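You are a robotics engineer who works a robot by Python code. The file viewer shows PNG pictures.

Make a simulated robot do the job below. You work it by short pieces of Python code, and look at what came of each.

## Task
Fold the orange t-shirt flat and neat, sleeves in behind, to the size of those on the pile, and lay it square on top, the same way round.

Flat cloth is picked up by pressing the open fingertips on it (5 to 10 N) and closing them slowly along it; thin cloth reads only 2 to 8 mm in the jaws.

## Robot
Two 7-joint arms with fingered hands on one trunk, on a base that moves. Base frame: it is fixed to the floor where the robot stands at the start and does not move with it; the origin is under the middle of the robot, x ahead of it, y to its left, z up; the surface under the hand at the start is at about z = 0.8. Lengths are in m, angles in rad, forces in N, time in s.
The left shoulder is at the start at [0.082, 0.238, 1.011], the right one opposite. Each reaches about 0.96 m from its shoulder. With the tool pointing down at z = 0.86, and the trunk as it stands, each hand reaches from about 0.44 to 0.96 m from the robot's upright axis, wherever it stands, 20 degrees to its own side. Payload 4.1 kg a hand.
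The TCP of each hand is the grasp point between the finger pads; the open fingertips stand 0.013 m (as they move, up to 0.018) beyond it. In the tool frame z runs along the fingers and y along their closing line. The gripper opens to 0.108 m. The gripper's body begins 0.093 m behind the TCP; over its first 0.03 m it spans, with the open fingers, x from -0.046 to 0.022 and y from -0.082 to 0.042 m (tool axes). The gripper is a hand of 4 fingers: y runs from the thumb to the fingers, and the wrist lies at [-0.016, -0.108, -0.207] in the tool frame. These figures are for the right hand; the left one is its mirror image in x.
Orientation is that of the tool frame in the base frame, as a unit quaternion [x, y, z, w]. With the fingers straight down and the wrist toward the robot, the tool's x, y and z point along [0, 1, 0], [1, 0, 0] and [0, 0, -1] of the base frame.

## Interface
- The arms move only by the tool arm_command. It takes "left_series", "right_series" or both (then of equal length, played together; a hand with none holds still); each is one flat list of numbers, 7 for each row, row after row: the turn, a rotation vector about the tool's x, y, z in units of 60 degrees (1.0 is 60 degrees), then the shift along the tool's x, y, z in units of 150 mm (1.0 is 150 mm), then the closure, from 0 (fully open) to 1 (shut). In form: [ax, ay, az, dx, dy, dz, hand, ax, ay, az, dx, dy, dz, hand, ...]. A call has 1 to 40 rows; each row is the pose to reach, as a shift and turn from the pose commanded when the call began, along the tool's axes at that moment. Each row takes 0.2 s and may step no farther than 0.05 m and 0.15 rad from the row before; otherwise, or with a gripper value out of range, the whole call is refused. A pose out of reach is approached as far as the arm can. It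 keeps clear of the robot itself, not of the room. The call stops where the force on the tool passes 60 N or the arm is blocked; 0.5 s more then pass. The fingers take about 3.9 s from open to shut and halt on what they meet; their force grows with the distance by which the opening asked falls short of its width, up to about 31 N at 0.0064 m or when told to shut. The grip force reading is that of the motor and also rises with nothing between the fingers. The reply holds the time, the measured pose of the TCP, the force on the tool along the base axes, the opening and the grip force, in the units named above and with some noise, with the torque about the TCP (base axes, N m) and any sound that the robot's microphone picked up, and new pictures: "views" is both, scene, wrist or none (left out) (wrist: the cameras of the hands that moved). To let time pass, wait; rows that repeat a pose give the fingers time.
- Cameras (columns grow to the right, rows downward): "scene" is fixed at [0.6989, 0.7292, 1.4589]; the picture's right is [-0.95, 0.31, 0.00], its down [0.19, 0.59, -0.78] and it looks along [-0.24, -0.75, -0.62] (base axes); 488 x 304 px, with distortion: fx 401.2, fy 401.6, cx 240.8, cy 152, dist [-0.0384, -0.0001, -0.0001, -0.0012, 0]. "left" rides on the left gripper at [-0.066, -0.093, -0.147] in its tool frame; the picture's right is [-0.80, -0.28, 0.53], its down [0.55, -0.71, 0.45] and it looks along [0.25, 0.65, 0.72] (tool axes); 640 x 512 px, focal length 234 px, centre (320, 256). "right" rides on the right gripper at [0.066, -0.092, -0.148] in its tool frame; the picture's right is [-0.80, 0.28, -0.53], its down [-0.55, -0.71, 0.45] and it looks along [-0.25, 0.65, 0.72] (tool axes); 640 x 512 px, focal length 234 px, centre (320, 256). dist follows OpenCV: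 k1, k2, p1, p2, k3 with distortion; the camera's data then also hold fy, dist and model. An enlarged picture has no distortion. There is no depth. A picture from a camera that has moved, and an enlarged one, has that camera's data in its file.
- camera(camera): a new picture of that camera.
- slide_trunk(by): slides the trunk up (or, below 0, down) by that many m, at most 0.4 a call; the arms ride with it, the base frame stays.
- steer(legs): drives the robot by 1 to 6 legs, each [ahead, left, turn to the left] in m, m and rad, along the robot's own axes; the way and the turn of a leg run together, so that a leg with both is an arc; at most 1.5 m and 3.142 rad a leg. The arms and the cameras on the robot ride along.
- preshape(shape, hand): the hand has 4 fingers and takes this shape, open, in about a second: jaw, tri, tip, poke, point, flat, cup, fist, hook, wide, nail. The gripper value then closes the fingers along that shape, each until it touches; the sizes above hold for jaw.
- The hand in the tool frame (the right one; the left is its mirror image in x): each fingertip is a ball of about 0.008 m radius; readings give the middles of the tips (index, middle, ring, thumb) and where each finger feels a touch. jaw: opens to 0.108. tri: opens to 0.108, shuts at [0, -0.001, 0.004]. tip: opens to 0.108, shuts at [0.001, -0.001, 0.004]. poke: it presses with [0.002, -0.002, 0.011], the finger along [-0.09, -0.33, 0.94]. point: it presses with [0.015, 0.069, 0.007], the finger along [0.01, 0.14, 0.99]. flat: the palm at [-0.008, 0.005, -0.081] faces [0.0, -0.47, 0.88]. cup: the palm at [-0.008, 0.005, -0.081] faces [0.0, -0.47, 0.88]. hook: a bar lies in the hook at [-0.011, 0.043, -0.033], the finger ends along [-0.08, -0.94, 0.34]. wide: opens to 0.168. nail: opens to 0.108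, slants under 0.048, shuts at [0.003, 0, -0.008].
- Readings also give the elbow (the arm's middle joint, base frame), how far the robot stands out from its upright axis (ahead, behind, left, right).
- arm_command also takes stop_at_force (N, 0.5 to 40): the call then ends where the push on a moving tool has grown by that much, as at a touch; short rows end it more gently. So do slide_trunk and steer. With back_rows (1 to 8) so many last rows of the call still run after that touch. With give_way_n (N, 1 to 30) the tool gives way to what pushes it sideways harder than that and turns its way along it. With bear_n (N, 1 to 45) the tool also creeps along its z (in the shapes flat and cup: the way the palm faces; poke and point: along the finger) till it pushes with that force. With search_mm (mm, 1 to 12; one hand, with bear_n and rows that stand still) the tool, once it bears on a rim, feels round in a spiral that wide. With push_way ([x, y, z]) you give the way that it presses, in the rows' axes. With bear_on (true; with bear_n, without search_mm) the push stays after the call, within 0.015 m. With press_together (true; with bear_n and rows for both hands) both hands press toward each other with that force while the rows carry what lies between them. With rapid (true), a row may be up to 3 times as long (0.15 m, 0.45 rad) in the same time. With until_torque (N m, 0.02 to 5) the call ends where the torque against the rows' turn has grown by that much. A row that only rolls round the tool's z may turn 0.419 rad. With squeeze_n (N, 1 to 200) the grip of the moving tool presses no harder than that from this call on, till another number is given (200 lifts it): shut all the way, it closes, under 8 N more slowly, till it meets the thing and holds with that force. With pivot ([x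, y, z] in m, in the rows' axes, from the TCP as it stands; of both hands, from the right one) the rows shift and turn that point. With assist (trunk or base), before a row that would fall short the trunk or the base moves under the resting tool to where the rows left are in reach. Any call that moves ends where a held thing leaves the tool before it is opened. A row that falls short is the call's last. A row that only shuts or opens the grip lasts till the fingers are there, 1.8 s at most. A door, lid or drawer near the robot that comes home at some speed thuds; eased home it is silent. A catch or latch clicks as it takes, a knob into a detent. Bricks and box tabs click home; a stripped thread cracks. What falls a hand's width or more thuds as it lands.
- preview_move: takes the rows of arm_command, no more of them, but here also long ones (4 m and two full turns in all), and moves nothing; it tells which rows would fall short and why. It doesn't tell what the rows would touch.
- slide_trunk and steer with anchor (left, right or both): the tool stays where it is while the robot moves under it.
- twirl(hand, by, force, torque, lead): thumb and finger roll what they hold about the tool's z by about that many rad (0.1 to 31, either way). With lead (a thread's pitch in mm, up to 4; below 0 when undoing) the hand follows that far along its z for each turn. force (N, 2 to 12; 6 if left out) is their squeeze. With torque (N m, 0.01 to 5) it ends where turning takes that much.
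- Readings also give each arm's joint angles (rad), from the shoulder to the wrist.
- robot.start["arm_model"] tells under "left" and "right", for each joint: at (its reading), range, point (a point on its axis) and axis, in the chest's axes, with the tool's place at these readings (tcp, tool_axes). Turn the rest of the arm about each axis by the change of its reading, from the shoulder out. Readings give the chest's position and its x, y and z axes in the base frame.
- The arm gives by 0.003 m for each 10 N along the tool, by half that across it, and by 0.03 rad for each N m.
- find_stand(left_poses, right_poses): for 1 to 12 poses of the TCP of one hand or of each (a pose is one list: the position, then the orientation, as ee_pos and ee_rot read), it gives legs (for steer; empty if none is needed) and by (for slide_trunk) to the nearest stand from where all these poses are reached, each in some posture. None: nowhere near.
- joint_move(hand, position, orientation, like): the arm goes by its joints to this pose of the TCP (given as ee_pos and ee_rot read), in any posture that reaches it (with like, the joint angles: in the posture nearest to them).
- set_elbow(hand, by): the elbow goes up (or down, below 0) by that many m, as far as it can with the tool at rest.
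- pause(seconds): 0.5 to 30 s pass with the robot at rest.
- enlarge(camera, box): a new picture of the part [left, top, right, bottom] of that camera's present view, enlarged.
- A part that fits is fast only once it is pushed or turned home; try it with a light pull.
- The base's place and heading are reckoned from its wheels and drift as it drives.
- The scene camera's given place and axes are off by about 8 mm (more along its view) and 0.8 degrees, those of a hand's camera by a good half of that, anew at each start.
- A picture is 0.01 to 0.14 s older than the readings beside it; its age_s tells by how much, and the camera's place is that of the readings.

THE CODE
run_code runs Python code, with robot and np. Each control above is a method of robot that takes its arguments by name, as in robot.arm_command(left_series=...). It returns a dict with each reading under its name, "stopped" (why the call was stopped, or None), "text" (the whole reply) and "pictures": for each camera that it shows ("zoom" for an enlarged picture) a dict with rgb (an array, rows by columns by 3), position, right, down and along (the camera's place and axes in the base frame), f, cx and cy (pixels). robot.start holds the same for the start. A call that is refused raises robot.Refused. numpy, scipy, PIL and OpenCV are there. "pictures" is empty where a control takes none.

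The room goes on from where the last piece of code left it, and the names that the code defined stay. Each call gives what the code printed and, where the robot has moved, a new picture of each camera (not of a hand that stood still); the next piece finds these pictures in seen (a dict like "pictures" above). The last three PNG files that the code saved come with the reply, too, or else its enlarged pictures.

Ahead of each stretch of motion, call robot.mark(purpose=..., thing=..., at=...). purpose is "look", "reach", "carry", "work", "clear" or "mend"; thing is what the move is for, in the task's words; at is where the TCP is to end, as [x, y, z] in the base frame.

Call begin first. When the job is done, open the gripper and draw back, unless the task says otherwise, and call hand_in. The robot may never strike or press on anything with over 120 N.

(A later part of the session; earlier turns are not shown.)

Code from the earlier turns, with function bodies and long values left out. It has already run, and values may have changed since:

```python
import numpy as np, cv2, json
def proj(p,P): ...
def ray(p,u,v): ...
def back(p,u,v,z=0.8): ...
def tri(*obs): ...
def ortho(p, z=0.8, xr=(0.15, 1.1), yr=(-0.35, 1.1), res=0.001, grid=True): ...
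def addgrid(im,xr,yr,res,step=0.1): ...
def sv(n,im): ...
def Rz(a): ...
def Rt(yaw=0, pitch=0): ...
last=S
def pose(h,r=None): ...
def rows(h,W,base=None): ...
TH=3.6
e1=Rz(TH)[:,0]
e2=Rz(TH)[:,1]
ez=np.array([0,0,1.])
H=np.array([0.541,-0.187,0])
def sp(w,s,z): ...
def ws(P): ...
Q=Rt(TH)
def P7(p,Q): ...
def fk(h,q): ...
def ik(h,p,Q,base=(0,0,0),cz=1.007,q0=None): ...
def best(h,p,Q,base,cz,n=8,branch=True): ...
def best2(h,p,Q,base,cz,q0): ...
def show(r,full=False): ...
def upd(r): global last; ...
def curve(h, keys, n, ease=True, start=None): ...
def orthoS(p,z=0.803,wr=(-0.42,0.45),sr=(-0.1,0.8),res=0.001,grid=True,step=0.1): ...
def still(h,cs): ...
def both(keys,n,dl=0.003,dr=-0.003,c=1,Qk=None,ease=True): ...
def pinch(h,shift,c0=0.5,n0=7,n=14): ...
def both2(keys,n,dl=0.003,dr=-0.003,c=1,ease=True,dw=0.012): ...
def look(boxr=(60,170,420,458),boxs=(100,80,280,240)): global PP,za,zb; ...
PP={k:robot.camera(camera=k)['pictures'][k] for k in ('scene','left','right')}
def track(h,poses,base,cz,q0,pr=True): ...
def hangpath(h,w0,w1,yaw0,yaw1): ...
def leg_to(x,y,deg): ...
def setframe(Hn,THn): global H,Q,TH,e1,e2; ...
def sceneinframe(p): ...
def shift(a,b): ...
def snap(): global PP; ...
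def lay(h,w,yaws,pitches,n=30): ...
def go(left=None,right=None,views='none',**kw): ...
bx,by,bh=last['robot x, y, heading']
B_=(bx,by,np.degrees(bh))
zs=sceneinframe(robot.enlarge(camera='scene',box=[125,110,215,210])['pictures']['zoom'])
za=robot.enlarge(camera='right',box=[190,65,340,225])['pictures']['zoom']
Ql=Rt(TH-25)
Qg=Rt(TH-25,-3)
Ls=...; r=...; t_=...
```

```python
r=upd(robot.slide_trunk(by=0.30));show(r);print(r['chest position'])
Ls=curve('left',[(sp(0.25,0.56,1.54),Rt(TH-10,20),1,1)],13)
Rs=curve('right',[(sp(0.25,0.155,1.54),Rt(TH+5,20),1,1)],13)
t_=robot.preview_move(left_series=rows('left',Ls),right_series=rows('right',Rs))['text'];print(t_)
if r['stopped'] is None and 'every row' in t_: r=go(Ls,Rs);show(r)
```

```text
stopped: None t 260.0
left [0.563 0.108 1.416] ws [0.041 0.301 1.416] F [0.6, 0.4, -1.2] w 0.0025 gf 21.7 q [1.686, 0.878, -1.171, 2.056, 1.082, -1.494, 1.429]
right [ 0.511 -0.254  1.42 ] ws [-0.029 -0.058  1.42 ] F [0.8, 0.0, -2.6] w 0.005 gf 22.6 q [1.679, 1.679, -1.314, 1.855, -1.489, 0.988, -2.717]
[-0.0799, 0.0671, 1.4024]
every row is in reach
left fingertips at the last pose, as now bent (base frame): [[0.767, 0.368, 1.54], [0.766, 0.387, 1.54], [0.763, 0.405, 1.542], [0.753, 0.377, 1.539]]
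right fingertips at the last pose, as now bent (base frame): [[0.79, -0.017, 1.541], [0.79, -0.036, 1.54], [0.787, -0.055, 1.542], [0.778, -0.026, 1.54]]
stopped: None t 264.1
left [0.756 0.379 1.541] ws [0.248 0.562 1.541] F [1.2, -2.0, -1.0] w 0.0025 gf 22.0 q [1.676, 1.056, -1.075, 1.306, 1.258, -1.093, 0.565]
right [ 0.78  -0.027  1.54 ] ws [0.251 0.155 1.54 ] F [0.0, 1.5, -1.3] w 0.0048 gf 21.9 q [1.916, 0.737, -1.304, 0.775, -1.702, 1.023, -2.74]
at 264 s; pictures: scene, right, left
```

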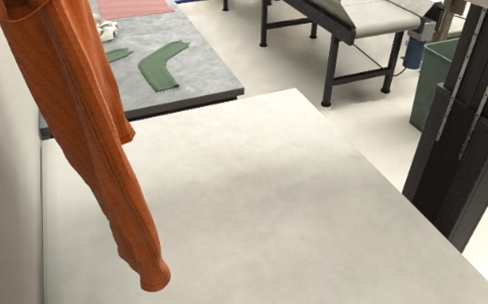

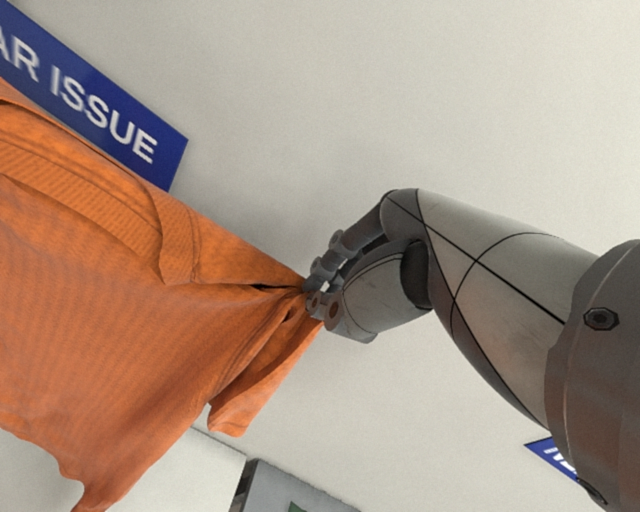

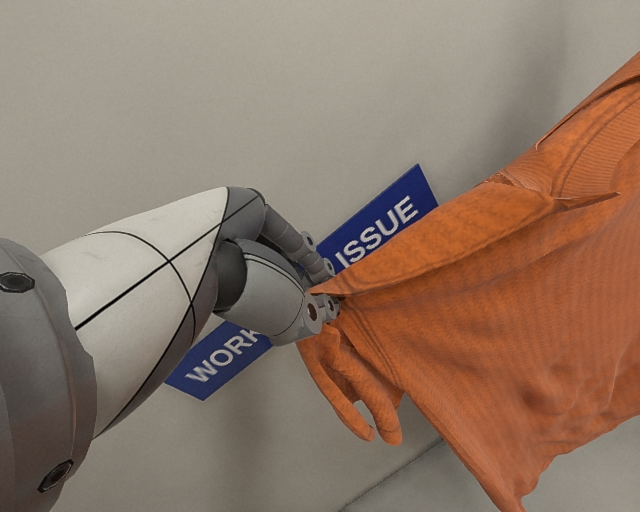

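```python
X,e=tri((sceneinframe(seen['scene']),155,289),(seen['left'],520,510));print('hem corner',ws(X),e)
Ls=curve('left',[(sp(0.245,0.63,1.51),Rt(TH-10,18),1,0.17),(sp(-0.08,0.65,1.27),Rt(TH-10,0),1,1)],18)
Rs=curve('right',[(sp(0.245,0.225,1.51),Rt(TH+5,18),1,0.17),(sp(-0.06,0.245,1.27),Rt(TH+5,0),1,1)],18)
t_=robot.preview_move(left_series=rows('left',Ls),right_series=rows('right',Rs))['text'];print(t_)
if 'every row' in t_: r=go(Ls,Rs);show(r)
snap()
sv('a',robot.enlarge(camera='scene',box=[110,120,390,304])['pictures']['zoom']['rgb'])
```

```text
hem corner [0.208 0.568 0.968] [np.float64(0.0021657778152181185), np.float64(0.002165777815218018)]
every row is in reach
left fingertips at the last pose, as now bent (base frame): [[0.432, 0.439, 1.266], [0.432, 0.458, 1.267], [0.43, 0.476, 1.27], [0.419, 0.448, 1.27]]
right fingertips at the last pose, as now bent (base frame): [[0.476, 0.058, 1.265], [0.475, 0.038, 1.265], [0.474, 0.02, 1.269], [0.464, 0.049, 1.269]]
stopped: None t 271.7
left [0.422 0.451 1.271] ws [-0.082  0.651  1.271] F [0.8, -0.5, 0.3] w 0.0025 gf 22.0 q [1.107, 1.855, -1.131, 2.461, 1.187, -0.899, 0.997]
right [0.465 0.048 1.269] ws [-0.06   0.246  1.269] F [0.3, 0.1, -0.4] w 0.0048 gf 21.8 q [1.833, 0.876, -1.491, 1.986, -1.899, 1.269, -1.662]
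at 272 s; pictures: scene, right, left, a.png
```

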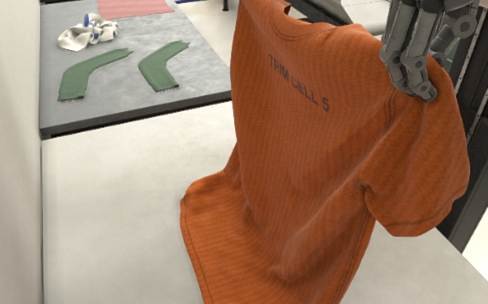

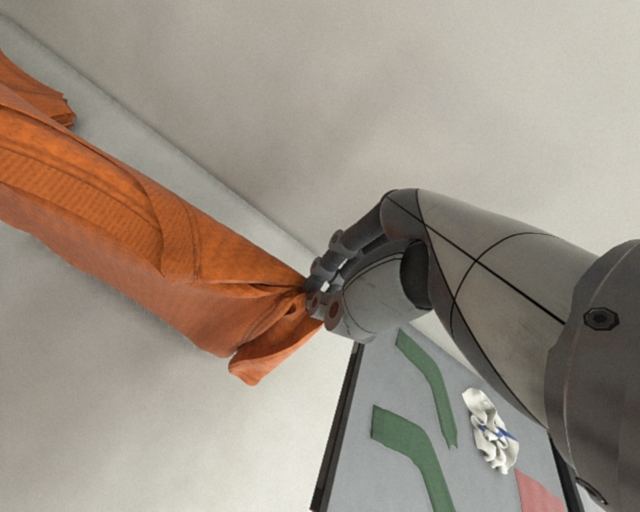

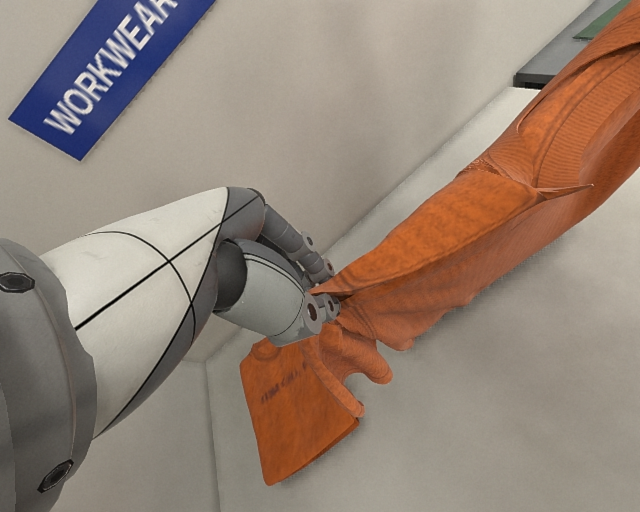

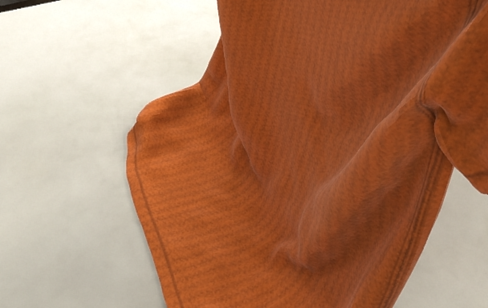

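```python
zs=sceneinframe(robot.enlarge(camera='scene',box=[165,145,255,225])['pictures']['zoom'])
sv('a',cv2.resize(zs['rgb'],None,fx=2.2,fy=2.2,interpolation=cv2.INTER_CUBIC))
sv('b',robot.enlarge(camera='left',box=[430,70,640,260])['pictures']['zoom']['rgb'])
sv('c',orthoS(PP['scene'],z=0.806,wr=(-0.15,0.25),sr=(0.05,0.6),res=0.0006,step=0.05))
```

```text
at 273 s; pictures: a.png, b.png, c.png
```

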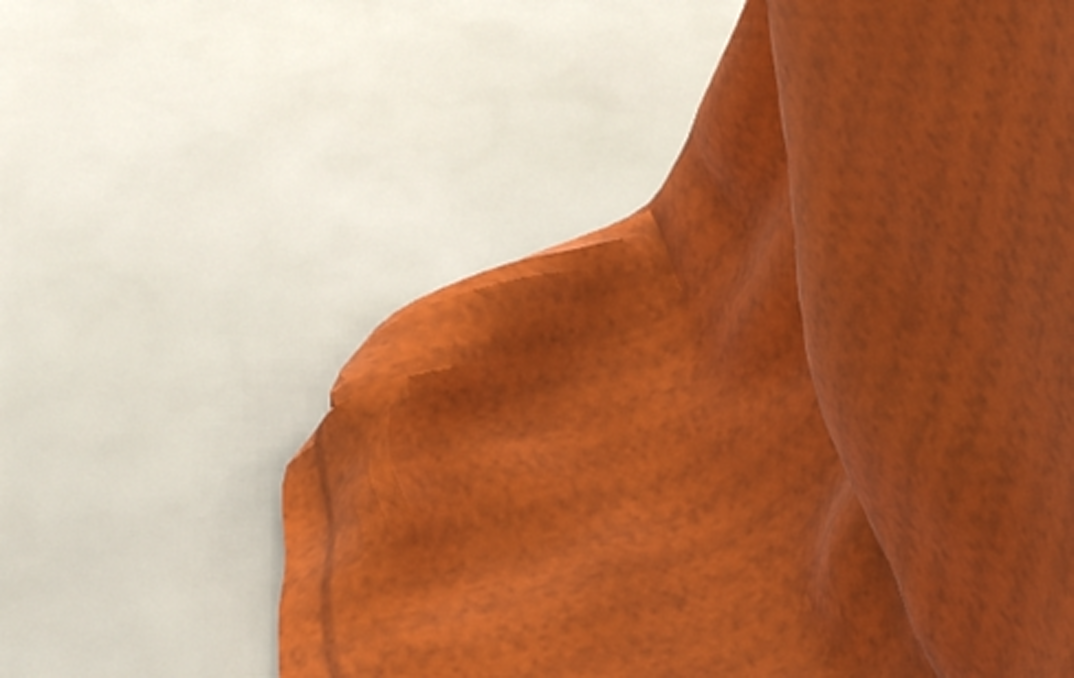

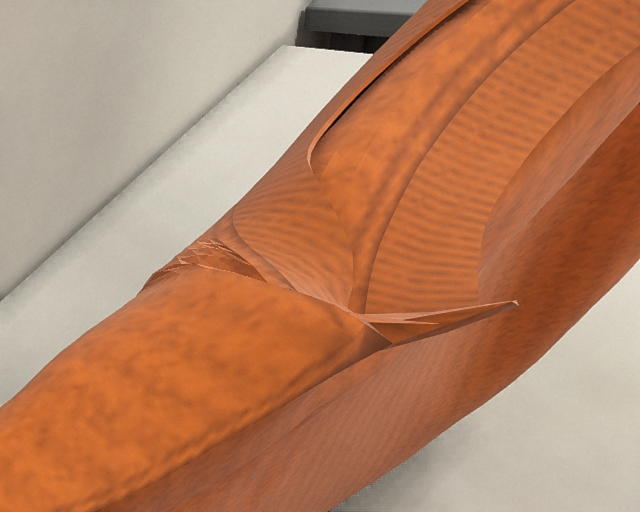

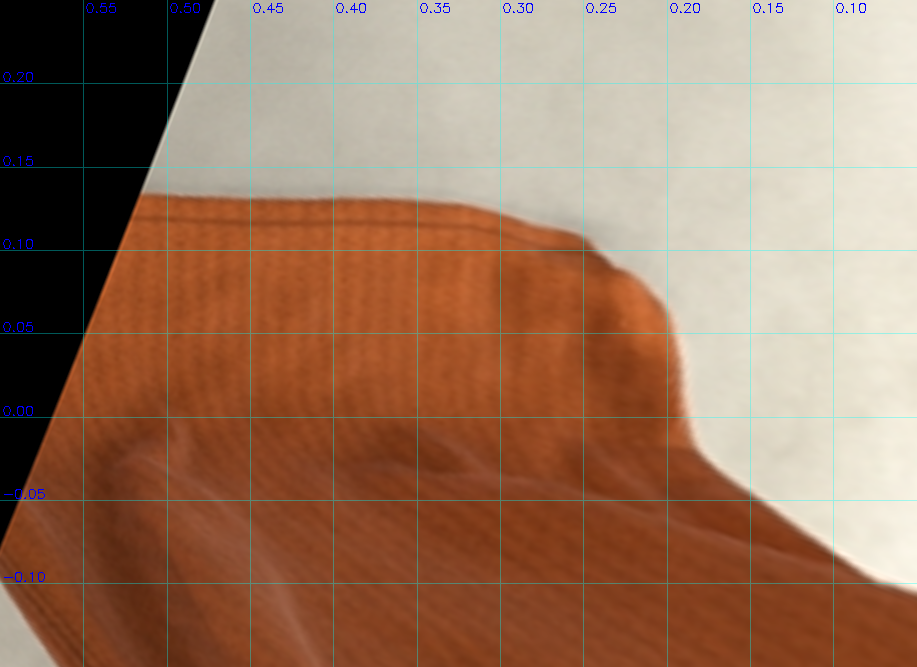

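```python
Ls=curve('left',[(sp(-0.16,0.53,1.08),Rt(TH-10),1,0.55),(sp(-0.2,0.43,0.9),Rt(TH-10),1,1)],15)
Rs=curve('right',[(sp(-0.12,0.13,1.12),Rt(TH+5),1,0.55),(sp(-0.14,0.05,1.0),Rt(TH+5),1,1)],15)
t_=robot.preview_move(left_series=rows('left',Ls),right_series=rows('right',Rs))['text'];print(t_)
if 'every row' in t_: r=go(Ls,Rs);show(r)
```

```text
left hand would fall short: row 3, 4, 5, 6, 7, 8, 9, 10, 11, 12, 13, 14, 15 (row 3: joint 4 at its end (1 is at the shoulder); short by 0.014 m and 0.0 rad; another posture of the arm reaches the last pose; with assist the robot looks for a place from which the rows are in reach)
left fingertips at the last pose, as now bent (base frame): [[0.326, 0.213, 0.894], [0.326, 0.232, 0.895], [0.324, 0.25, 0.898], [0.313, 0.222, 0.898]]
right fingertips at the last pose, as now bent (base frame): [[0.408, -0.142, 0.995], [0.407, -0.161, 0.995], [0.406, -0.179, 0.999], [0.396, -0.151, 0.999]]
at 273 s; pictures: scene
```

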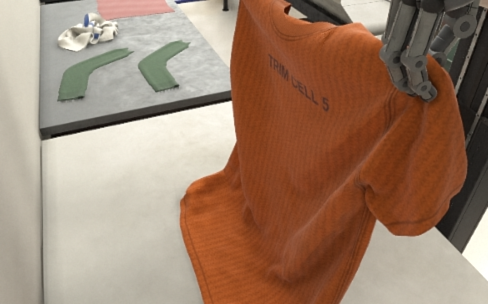

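```python
Ls=curve('left',[(sp(-0.095,0.56,1.11),Rt(TH-5,-12),1,0.5),(sp(-0.19,0.44,0.9),Rt(TH-5,-12),1,1)],15)
Rs=curve('right',[(sp(-0.09,0.16,1.14),Rt(TH+5),1,0.5),(sp(-0.14,0.06,1.0),Rt(TH+5),1,1)],15)
t_=robot.preview_move(left_series=rows('left',Ls),right_series=rows('right',Rs))['text'];print(t_)
if 'every row' in t_: r=go(Ls,Rs);show(r)
```

```text
every row is in reach
left fingertips at the last pose, as now bent (base frame): [[0.335, 0.225, 0.892], [0.333, 0.244, 0.894], [0.33, 0.261, 0.898], [0.323, 0.232, 0.899]]
right fingertips at the last pose, as now bent (base frame): [[0.407, -0.132, 0.995], [0.407, -0.151, 0.995], [0.405, -0.169, 0.999], [0.395, -0.141, 0.999]]
stopped: None t 277.4
left [0.326 0.233 0.899] ws [-0.189  0.439  0.899] F [-1.4, 0.4, 1.8] w 0.0025 gf 21.9 q [0.623, 0.902, -1.553, 2.229, 0.173, -1.34, 1.656]
right [ 0.396 -0.142  1.   ] ws [-0.138  0.06   1.   ] F [0.6, -0.6, -0.2] w 0.0048 gf 23.0 q [1.281, 1.14, -1.768, 2.244, -2.698, 1.042, -1.44]
at 277 s; pictures: scene, right, left
```

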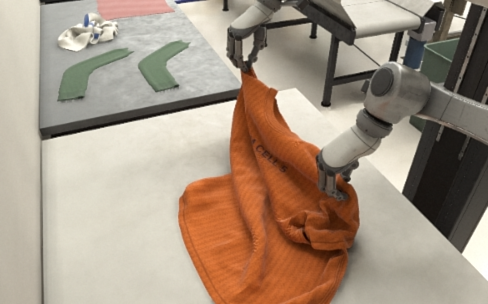

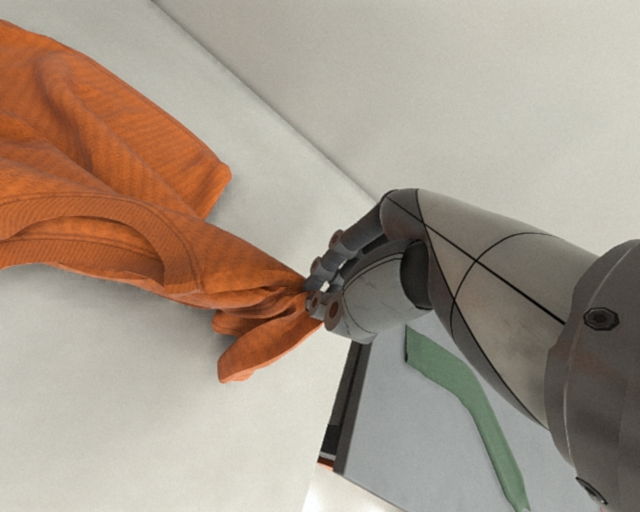

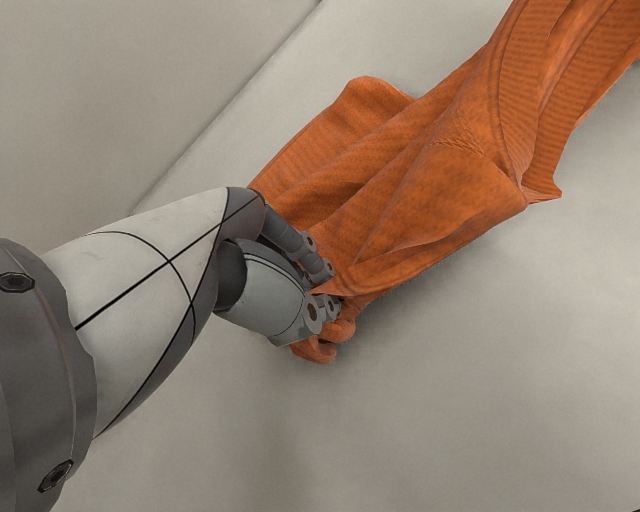

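```python
Qc=Rt(TH-55)
Ls=curve('left',[(sp(-0.19,0.44,0.897),Rt(TH-5,-12),0.65,0.3),(sp(-0.16,0.43,0.96),Rt(TH-15,-6),0.5,0.5),(sp(0.0,0.33,0.94),Rt(TH-38),0.5,0.78),(sp(0.10,0.26,0.875),Qc,0.5,1)],23,ease=False)
t_=robot.preview_move(left_series=rows('left',Ls+[(sp(0.09,0.25,0.812),Qc,0.5)]))['text'];print(t_)
if 'every row' in t_:
    r=go(left=Ls);show(r)
    snap()
    zl=robot.enlarge(camera='left',box=[250,220,490,440])['pictures']['zoom']
    sv('a',cv2.resize(zl['rgb'],None,fx=1.7,fy=1.7,interpolation=cv2.INTER_CUBIC))
    sv('b',np.hstack([orthoS(PP['left'],z=0.81,wr=(-0.08,0.2),sr=(0.13,0.4),res=0.0004,step=0.05),orthoS(PP['right'],z=0.81,wr=(-0.08,0.2),sr=(0.13,0.4),res=0.0004,step=0.05)]))
    sv('c',robot.enlarge(camera='right',box=[150,110,270,240])['pictures']['zoom']['rgb'])
```

```text
every row is in reach
left fingertips at the last pose, as now bent (base frame): [[0.613, 0.046, 0.807], [0.626, 0.06, 0.808], [0.637, 0.073, 0.811], [0.61, 0.061, 0.811]]
stopped: None t 284.9
left [0.623 0.07  0.875] ws [0.1   0.26  0.875] F [-1.0, 1.4, -0.3] w 0.0524 gf 0.1 q [1.22, 0.391, -1.885, 1.159, 1.065, -0.237, 0.572]
right [ 0.396 -0.143  0.999] ws [-0.138  0.059  0.999] F [-0.3, 0.2, -0.8] w 0.0048 gf 22.4 q [1.279, 1.141, -1.766, 2.248, -2.702, 1.044, -1.438]
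at 286 s; pictures: scene, left, a.png, b.png, c.png
```

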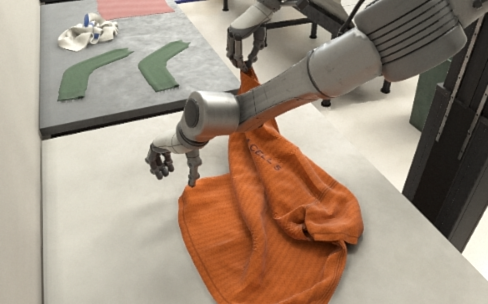

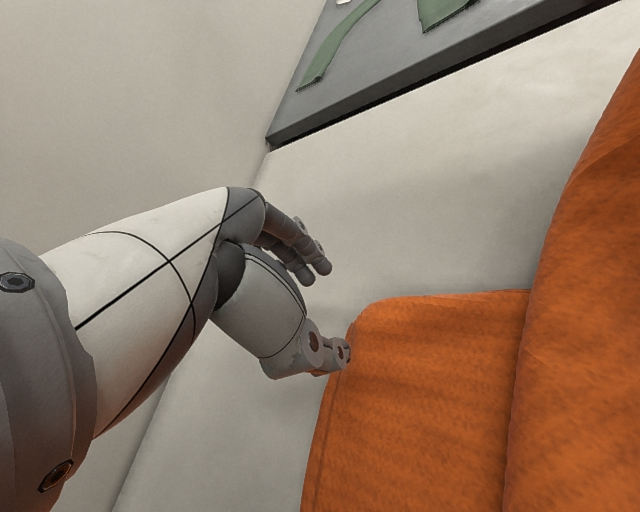

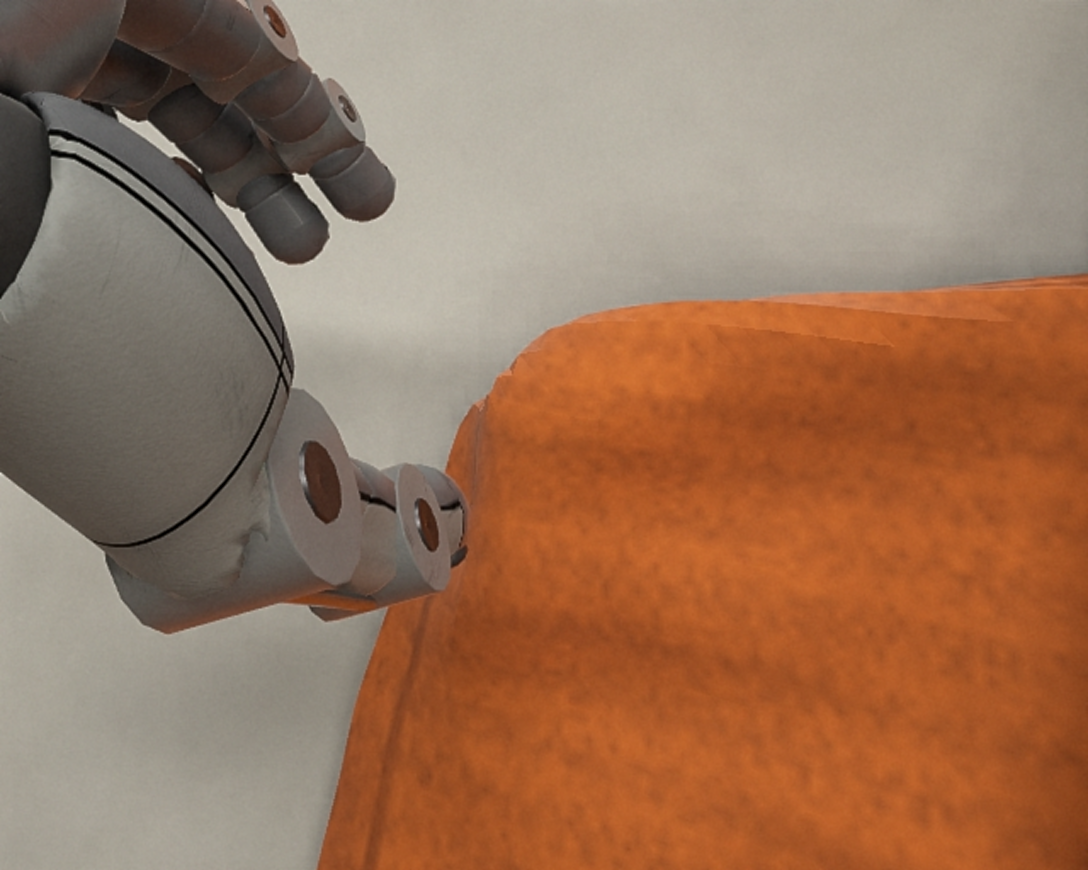

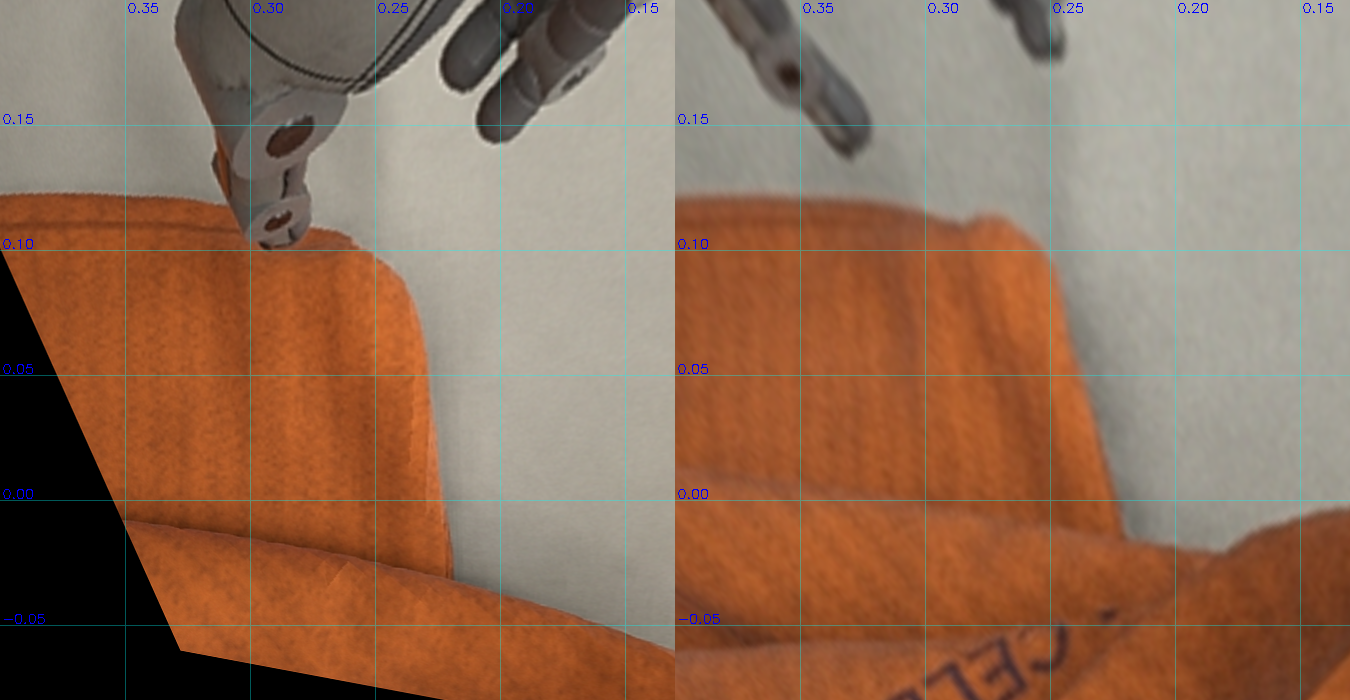

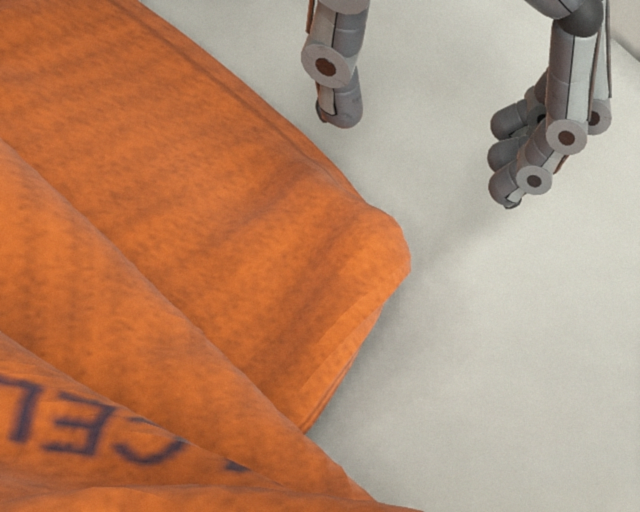

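```python
import inspect
snap()
sv('a',PP['scene']['rgb']); sv('b',PP['left']['rgb']); sv('c',PP['right']['rgb'])
show(last)
```

```text
stopped: None t 284.9
left [0.623 0.07  0.875] ws [0.1   0.26  0.875] F [-1.0, 1.4, -0.3] w 0.0524 gf 0.1 q [1.22, 0.391, -1.885, 1.159, 1.065, -0.237, 0.572]
right [ 0.396 -0.143  0.999] ws [-0.138  0.059  0.999] F [-0.3, 0.2, -0.8] w 0.0048 gf 22.4 q [1.279, 1.141, -1.766, 2.248, -2.702, 1.044, -1.438]
at 287 s; pictures: a.png, b.png, c.png
```

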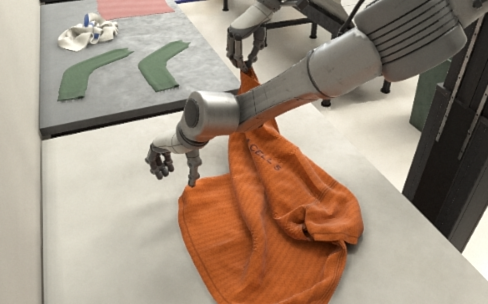

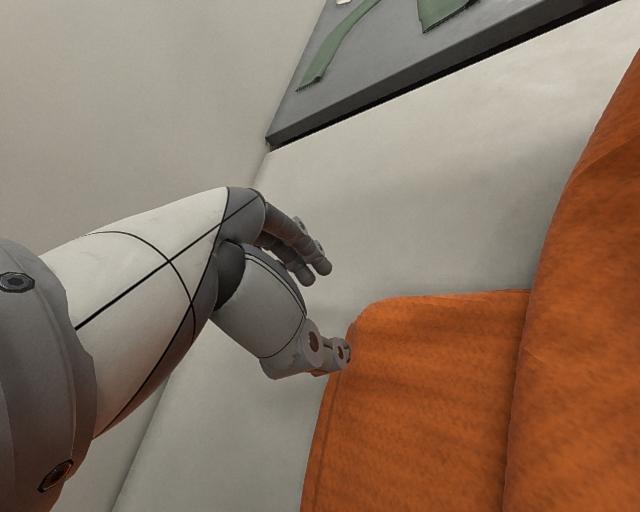

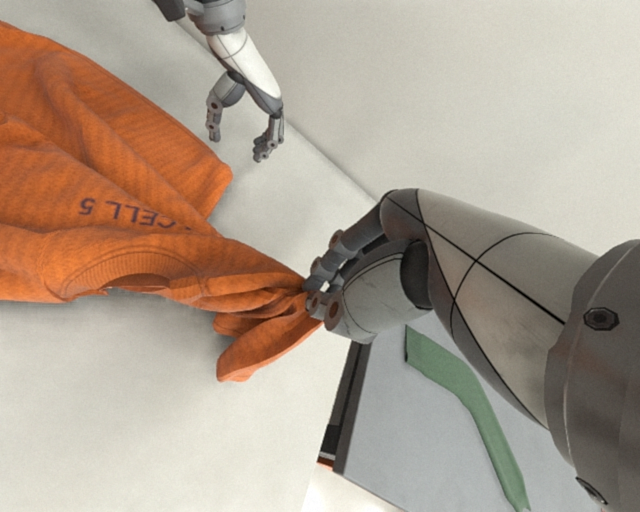

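```python
zl=robot.enlarge(camera='left',box=[300,240,560,448])['pictures']['zoom']
zr=robot.enlarge(camera='right',box=[120,110,290,246])['pictures']['zoom']
sv('a',zl['rgb']);sv('b',zr['rgb'])
sv('c',orthoS(PP['left'],wr=(-0.15,0.25),sr=(0.1,0.55),res=0.0005,step=0.05))
```

```text
at 287 s; pictures: a.png, b.png, c.png
```

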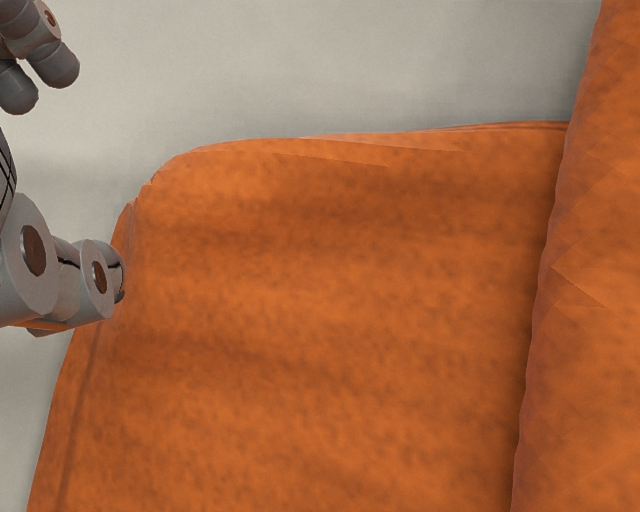

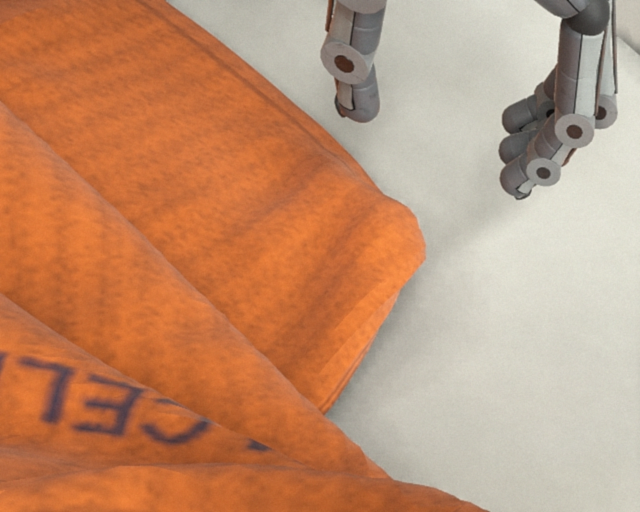

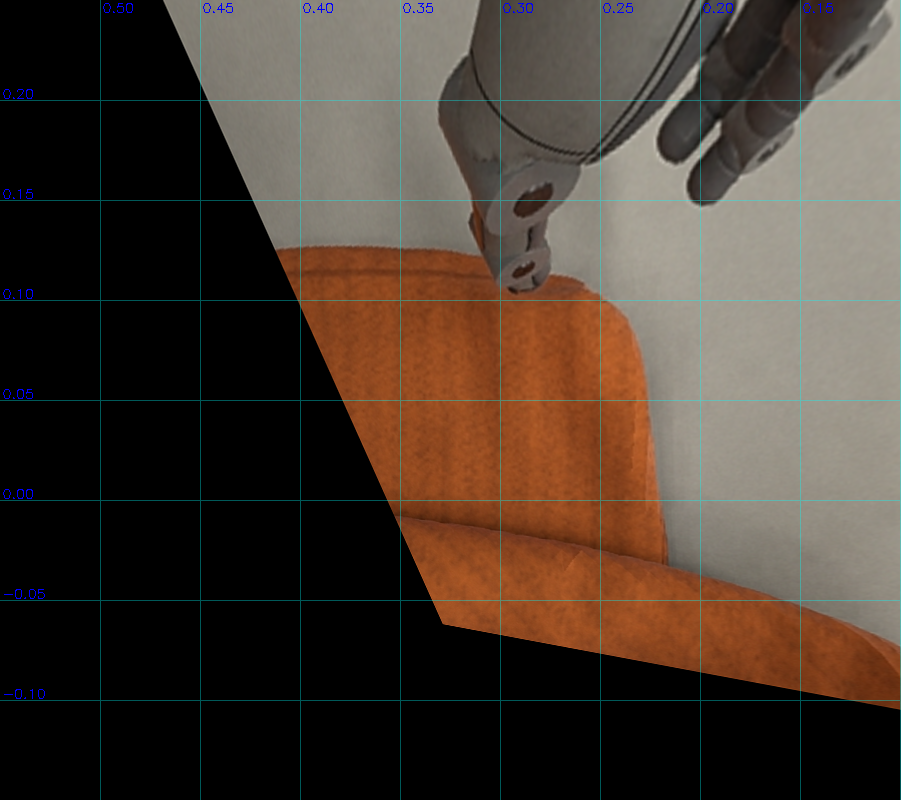

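```python
sv('a',orthoS(PP['scene'],wr=(-0.42,0.3),sr=(0.0,0.85),res=0.001,step=0.1))
sv('b',orthoS(PP['right'],wr=(-0.42,0.3),sr=(0.0,0.85),res=0.001,step=0.1))
zs=robot.enlarge(camera='scene',box=[150,130,390,304])['pictures']['zoom']
sv('c',cv2.resize(zs['rgb'],None,fx=2,fy=2,interpolation=cv2.INTER_CUBIC))
```

```text
at 287 s; pictures: a.png, b.png, c.png
```

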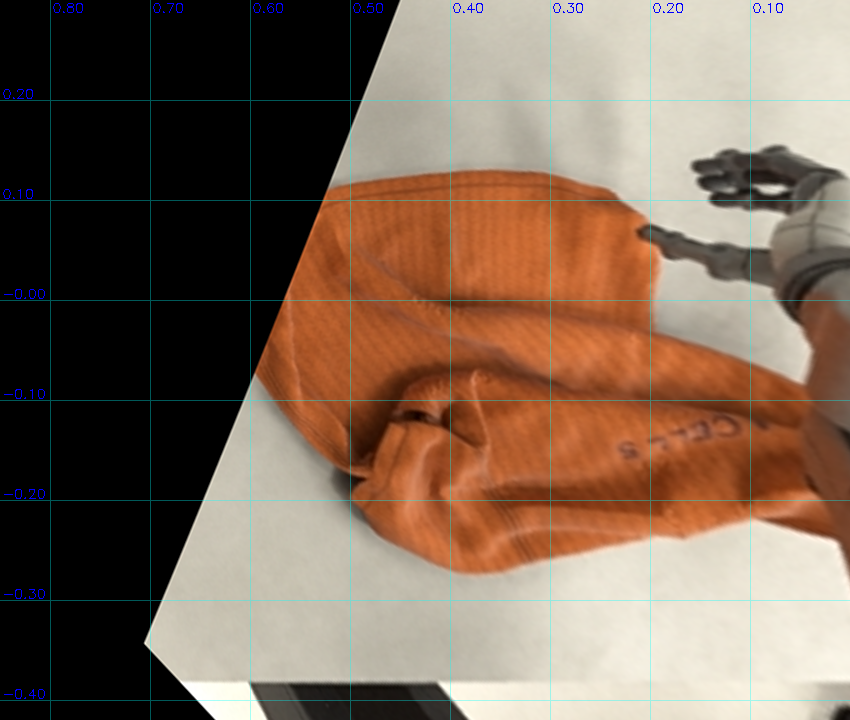

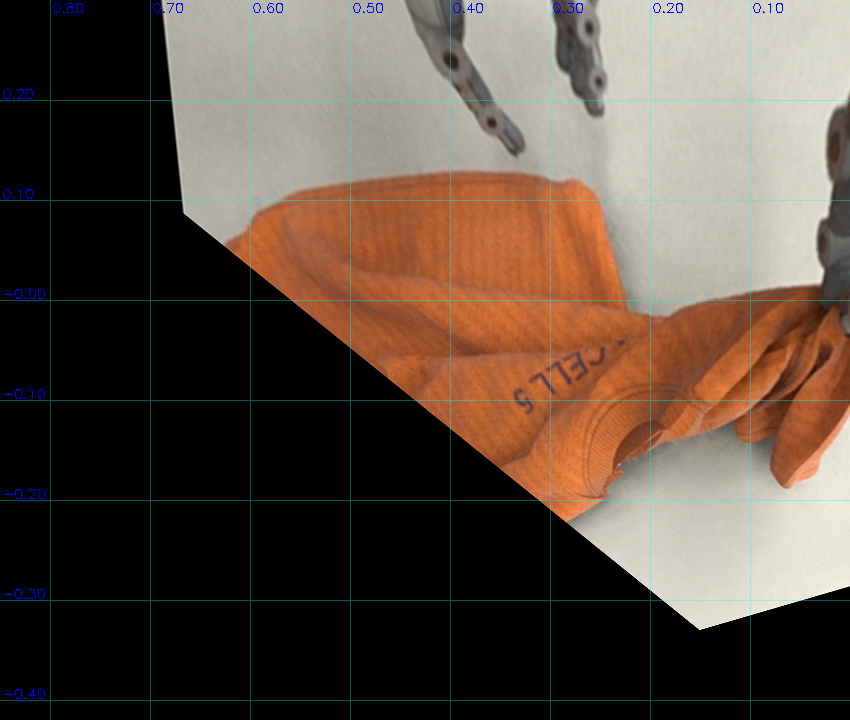

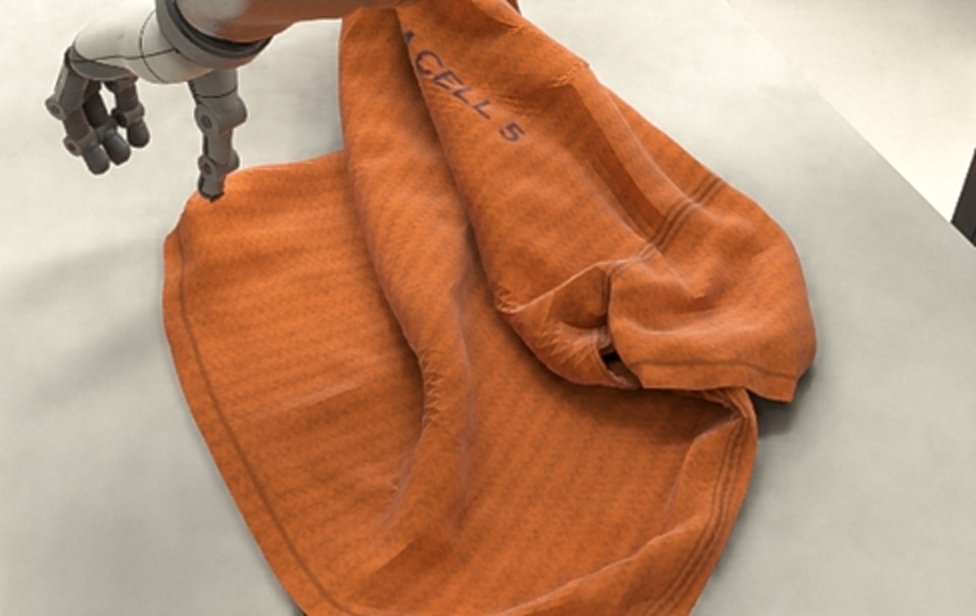

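```python
tgt=sp(0.084,0.263,0.820)
robot.mark(purpose='mend',thing='hem corner of the orange t-shirt',at=[float(x) for x in sp(0.084,0.263,0.814)])
r=go(left=curve('left',[(tgt,Qc,0.46,1.0)],4)); show(r)
r=go(left=pinch('left',np.zeros(3),c0=0.46,n0=6,n=14),bear_n=7); show(r)
zl=robot.enlarge(camera='left',box=[240,200,500,408])['pictures']['zoom']
zr=robot.enlarge(camera='right',box=[120,110,290,246])['pictures']['zoom']
sv('a',zl['rgb']);sv('b',zr['rgb'])
```

```text
stopped: None t 288.1
left [0.607 0.072 0.82 ] ws [0.084 0.263 0.82 ] F [0.1, -0.1, 1.3] w 0.0571 gf 0.0 q [1.114, 0.328, -1.873, 1.04, 1.019, -0.197, 0.541]
right [ 0.396 -0.143  0.999] ws [-0.138  0.059  0.999] F [-0.3, 0.2, -0.7] w 0.0048 gf 22.4 q [1.279, 1.141, -1.766, 2.248, -2.702, 1.044, -1.438]
stopped: None t 296.7
left [0.607 0.072 0.813] ws [0.084 0.263 0.813] F [0.0, 1.7, 7.5] w 0.0059 gf 22.1 q [1.121, 0.307, -1.913, 1.005, 1.087, -0.161, 0.499]
right [ 0.396 -0.143  0.999] ws [-0.138  0.059  0.999] F [-0.2, -0.4, -0.9] w 0.0048 gf 22.0 q [1.279, 1.141, -1.768, 2.244, -2.7, 1.042, -1.44]
at 297 s; pictures: scene, left, a.png, b.png
```

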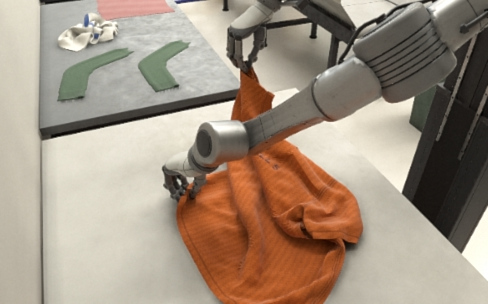

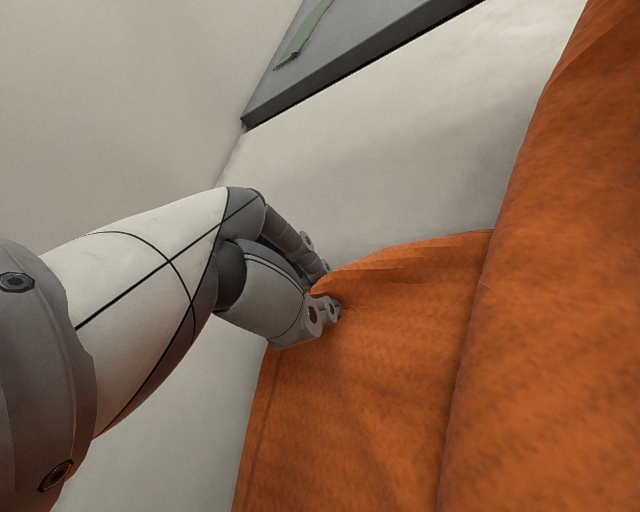

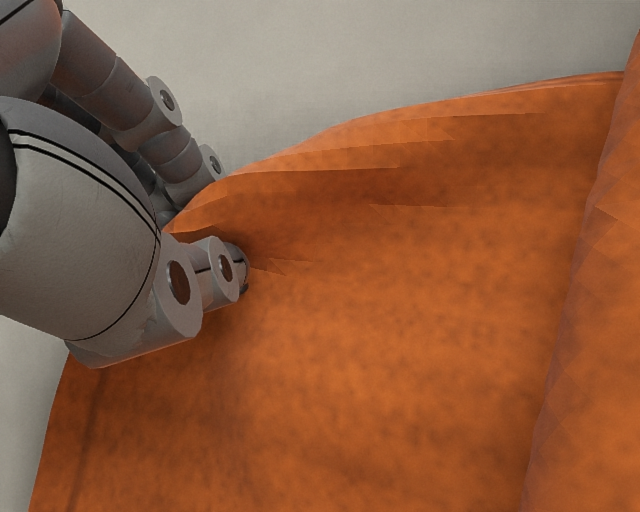

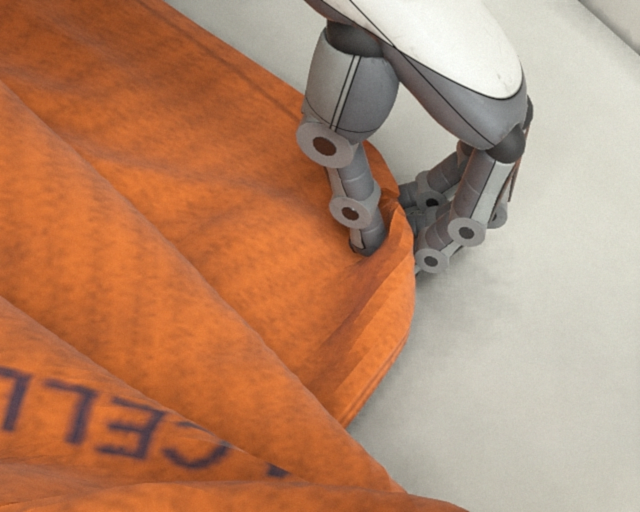

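```python
QL=Rt(TH+15,25); QR=Rt(TH,25)
kL=[(sp(0.082,0.275,0.90),Rt(TH-50,3),1,0.16),(sp(0.09,0.44,1.18),Rt(TH-15,15),1,0.58),(sp(0.15,0.595,1.45),QL,1,1.0)]
kR=[(sp(-0.13,0.057,1.04),Rt(TH+5,3),1,0.16),(sp(-0.02,0.045,1.24),Rt(TH+3,15),1,0.58),(sp(0.15,0.03,1.45),QR,1,1.0)]
WL=curve('left',kL,26);WR=curve('right',kR,26)
print([round(float(np.linalg.norm(a[0]-b[0])),3) for a,b in zip(WL,WR)])
print(max(np.linalg.norm(WL[i+1][0]-WL[i][0]) for i in range(25)))
pv=robot.preview_move(left_series=rows('left',WL),right_series=rows('right',WR)); print(pv['text'])
print({k:last[k] for k in last if 'chest' in k or 'robot' in k})
```

```text
[0.351, 0.347, 0.343, 0.339, 0.336, 0.333, 0.333, 0.335, 0.34, 0.349, 0.36, 0.374, 0.389, 0.405, 0.419, 0.434, 0.449, 0.464, 0.48, 0.495, 0.509, 0.523, 0.535, 0.547, 0.557, 0.565]
0.04033368176642135
every row is in reach
left fingertips at the last pose, as now bent (base frame): [[0.666, 0.405, 1.45], [0.658, 0.42, 1.449], [0.65, 0.436, 1.45], [0.65, 0.405, 1.446]]
right fingertips at the last pose, as now bent (base frame): [[0.698, -0.147, 1.452], [0.696, -0.166, 1.45], [0.692, -0.184, 1.452], [0.685, -0.155, 1.45]]
{'robot x, y, heading': [-0.0871, 0.0711, 0.013], 'chest position': [-0.0807, 0.0676, 1.4012], 'chest axes': [[0.9999, 0.0137, -0.0036], [-0.0137, 0.9999, 0.001], [0.0036, -0.0009, 1.0]]}
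at 297 s; pictures: scene
```

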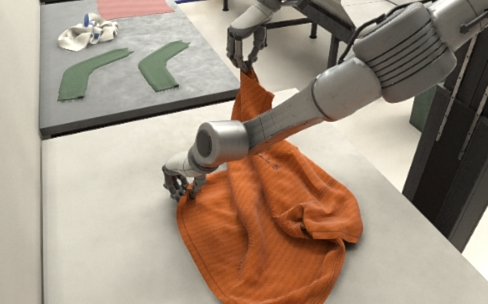

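```python
robot.mark(purpose='mend',thing='orange t-shirt, hang it free by one side',at=[float(x) for x in kL[-1][0]])
r=go(left=WL,right=WR); show(r)
```

```text
stopped: None t 302.4
left [0.652 0.409 1.449] ws [0.146 0.597 1.449] F [1.1, -3.4, -3.3] w 0.0011 gf 21.8 q [1.395, 1.255, -1.031, 1.946, 0.738, -1.431, 1.321]
right [ 0.686 -0.155  1.45 ] ws [0.151 0.032 1.45 ] F [1.4, 0.0, -1.5] w 0.0048 gf 21.7 q [1.92, 1.232, -1.581, 1.534, -1.904, 0.838, -2.222]
at 302 s; pictures: scene, right, left
```

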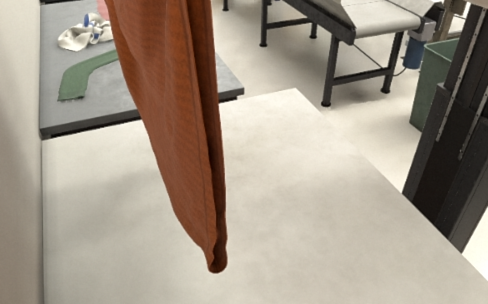

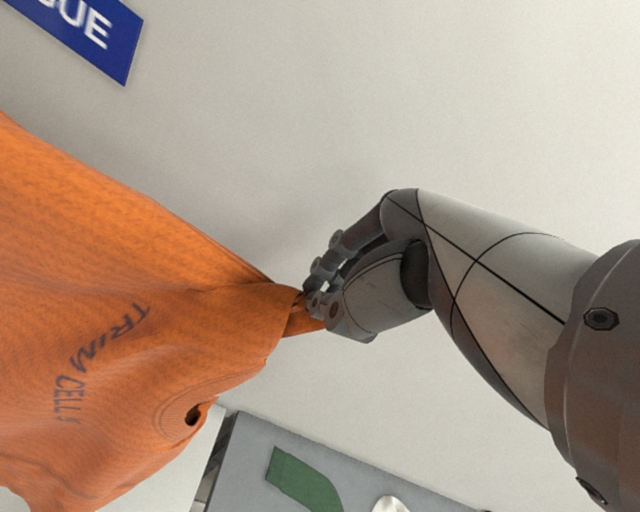

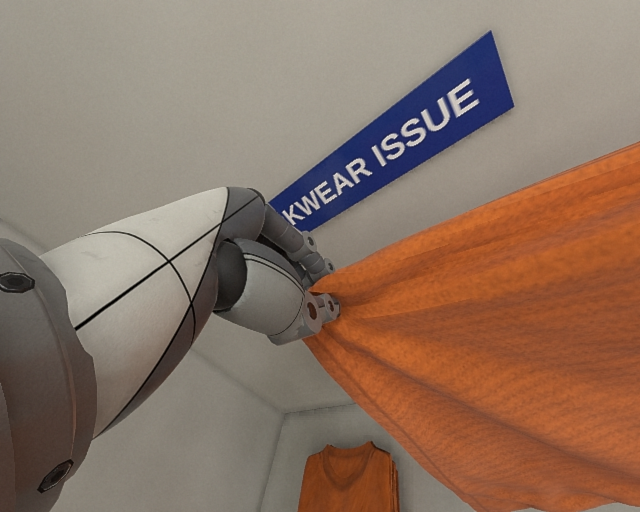

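```python
snap()
def vplane(p,w,sr=(-0.15,0.75),zr=(0.75,1.55),res=0.001):
    a=np.arange(zr[1],zr[0],-res); b=np.arange(sr[1],sr[0],-res)
    A,B=np.meshgrid(a,b,indexing='ij')
    X=H+w*e1+B[...,None]*e2+A[...,None]*ez
    uv=proj(p,X).astype(np.float32)
    im=cv2.remap(p['rgb'],uv[...,0],uv[...,1],cv2.INTER_CUBIC)
    return addgrid(im,zr,sr,res,0.1)
sv('a',vplane(PP['right'],0.15)); sv('b',vplane(PP['left'],0.15))
zr_=robot.enlarge(camera='right',box=[0,200,380,504])['pictures']['zoom']; sv('c',zr_['rgb'])
r=upd(robot.pause(seconds=0.5)); show(r)
```

```text
stopped: None t 304.9
left [0.652 0.408 1.448] ws [0.146 0.597 1.448] F [1.1, -3.3, -3.3] w 0.0011 gf 22.2 q [1.395, 1.255, -1.031, 1.948, 0.735, -1.431, 1.321]
right [ 0.686 -0.155  1.45 ] ws [0.151 0.032 1.45 ] F [1.0, -0.2, -1.7] w 0.0048 gf 21.5 q [1.92, 1.232, -1.581, 1.538, -1.911, 0.836, -2.217]
at 305 s; pictures: scene, a.png, b.png, c.png
```

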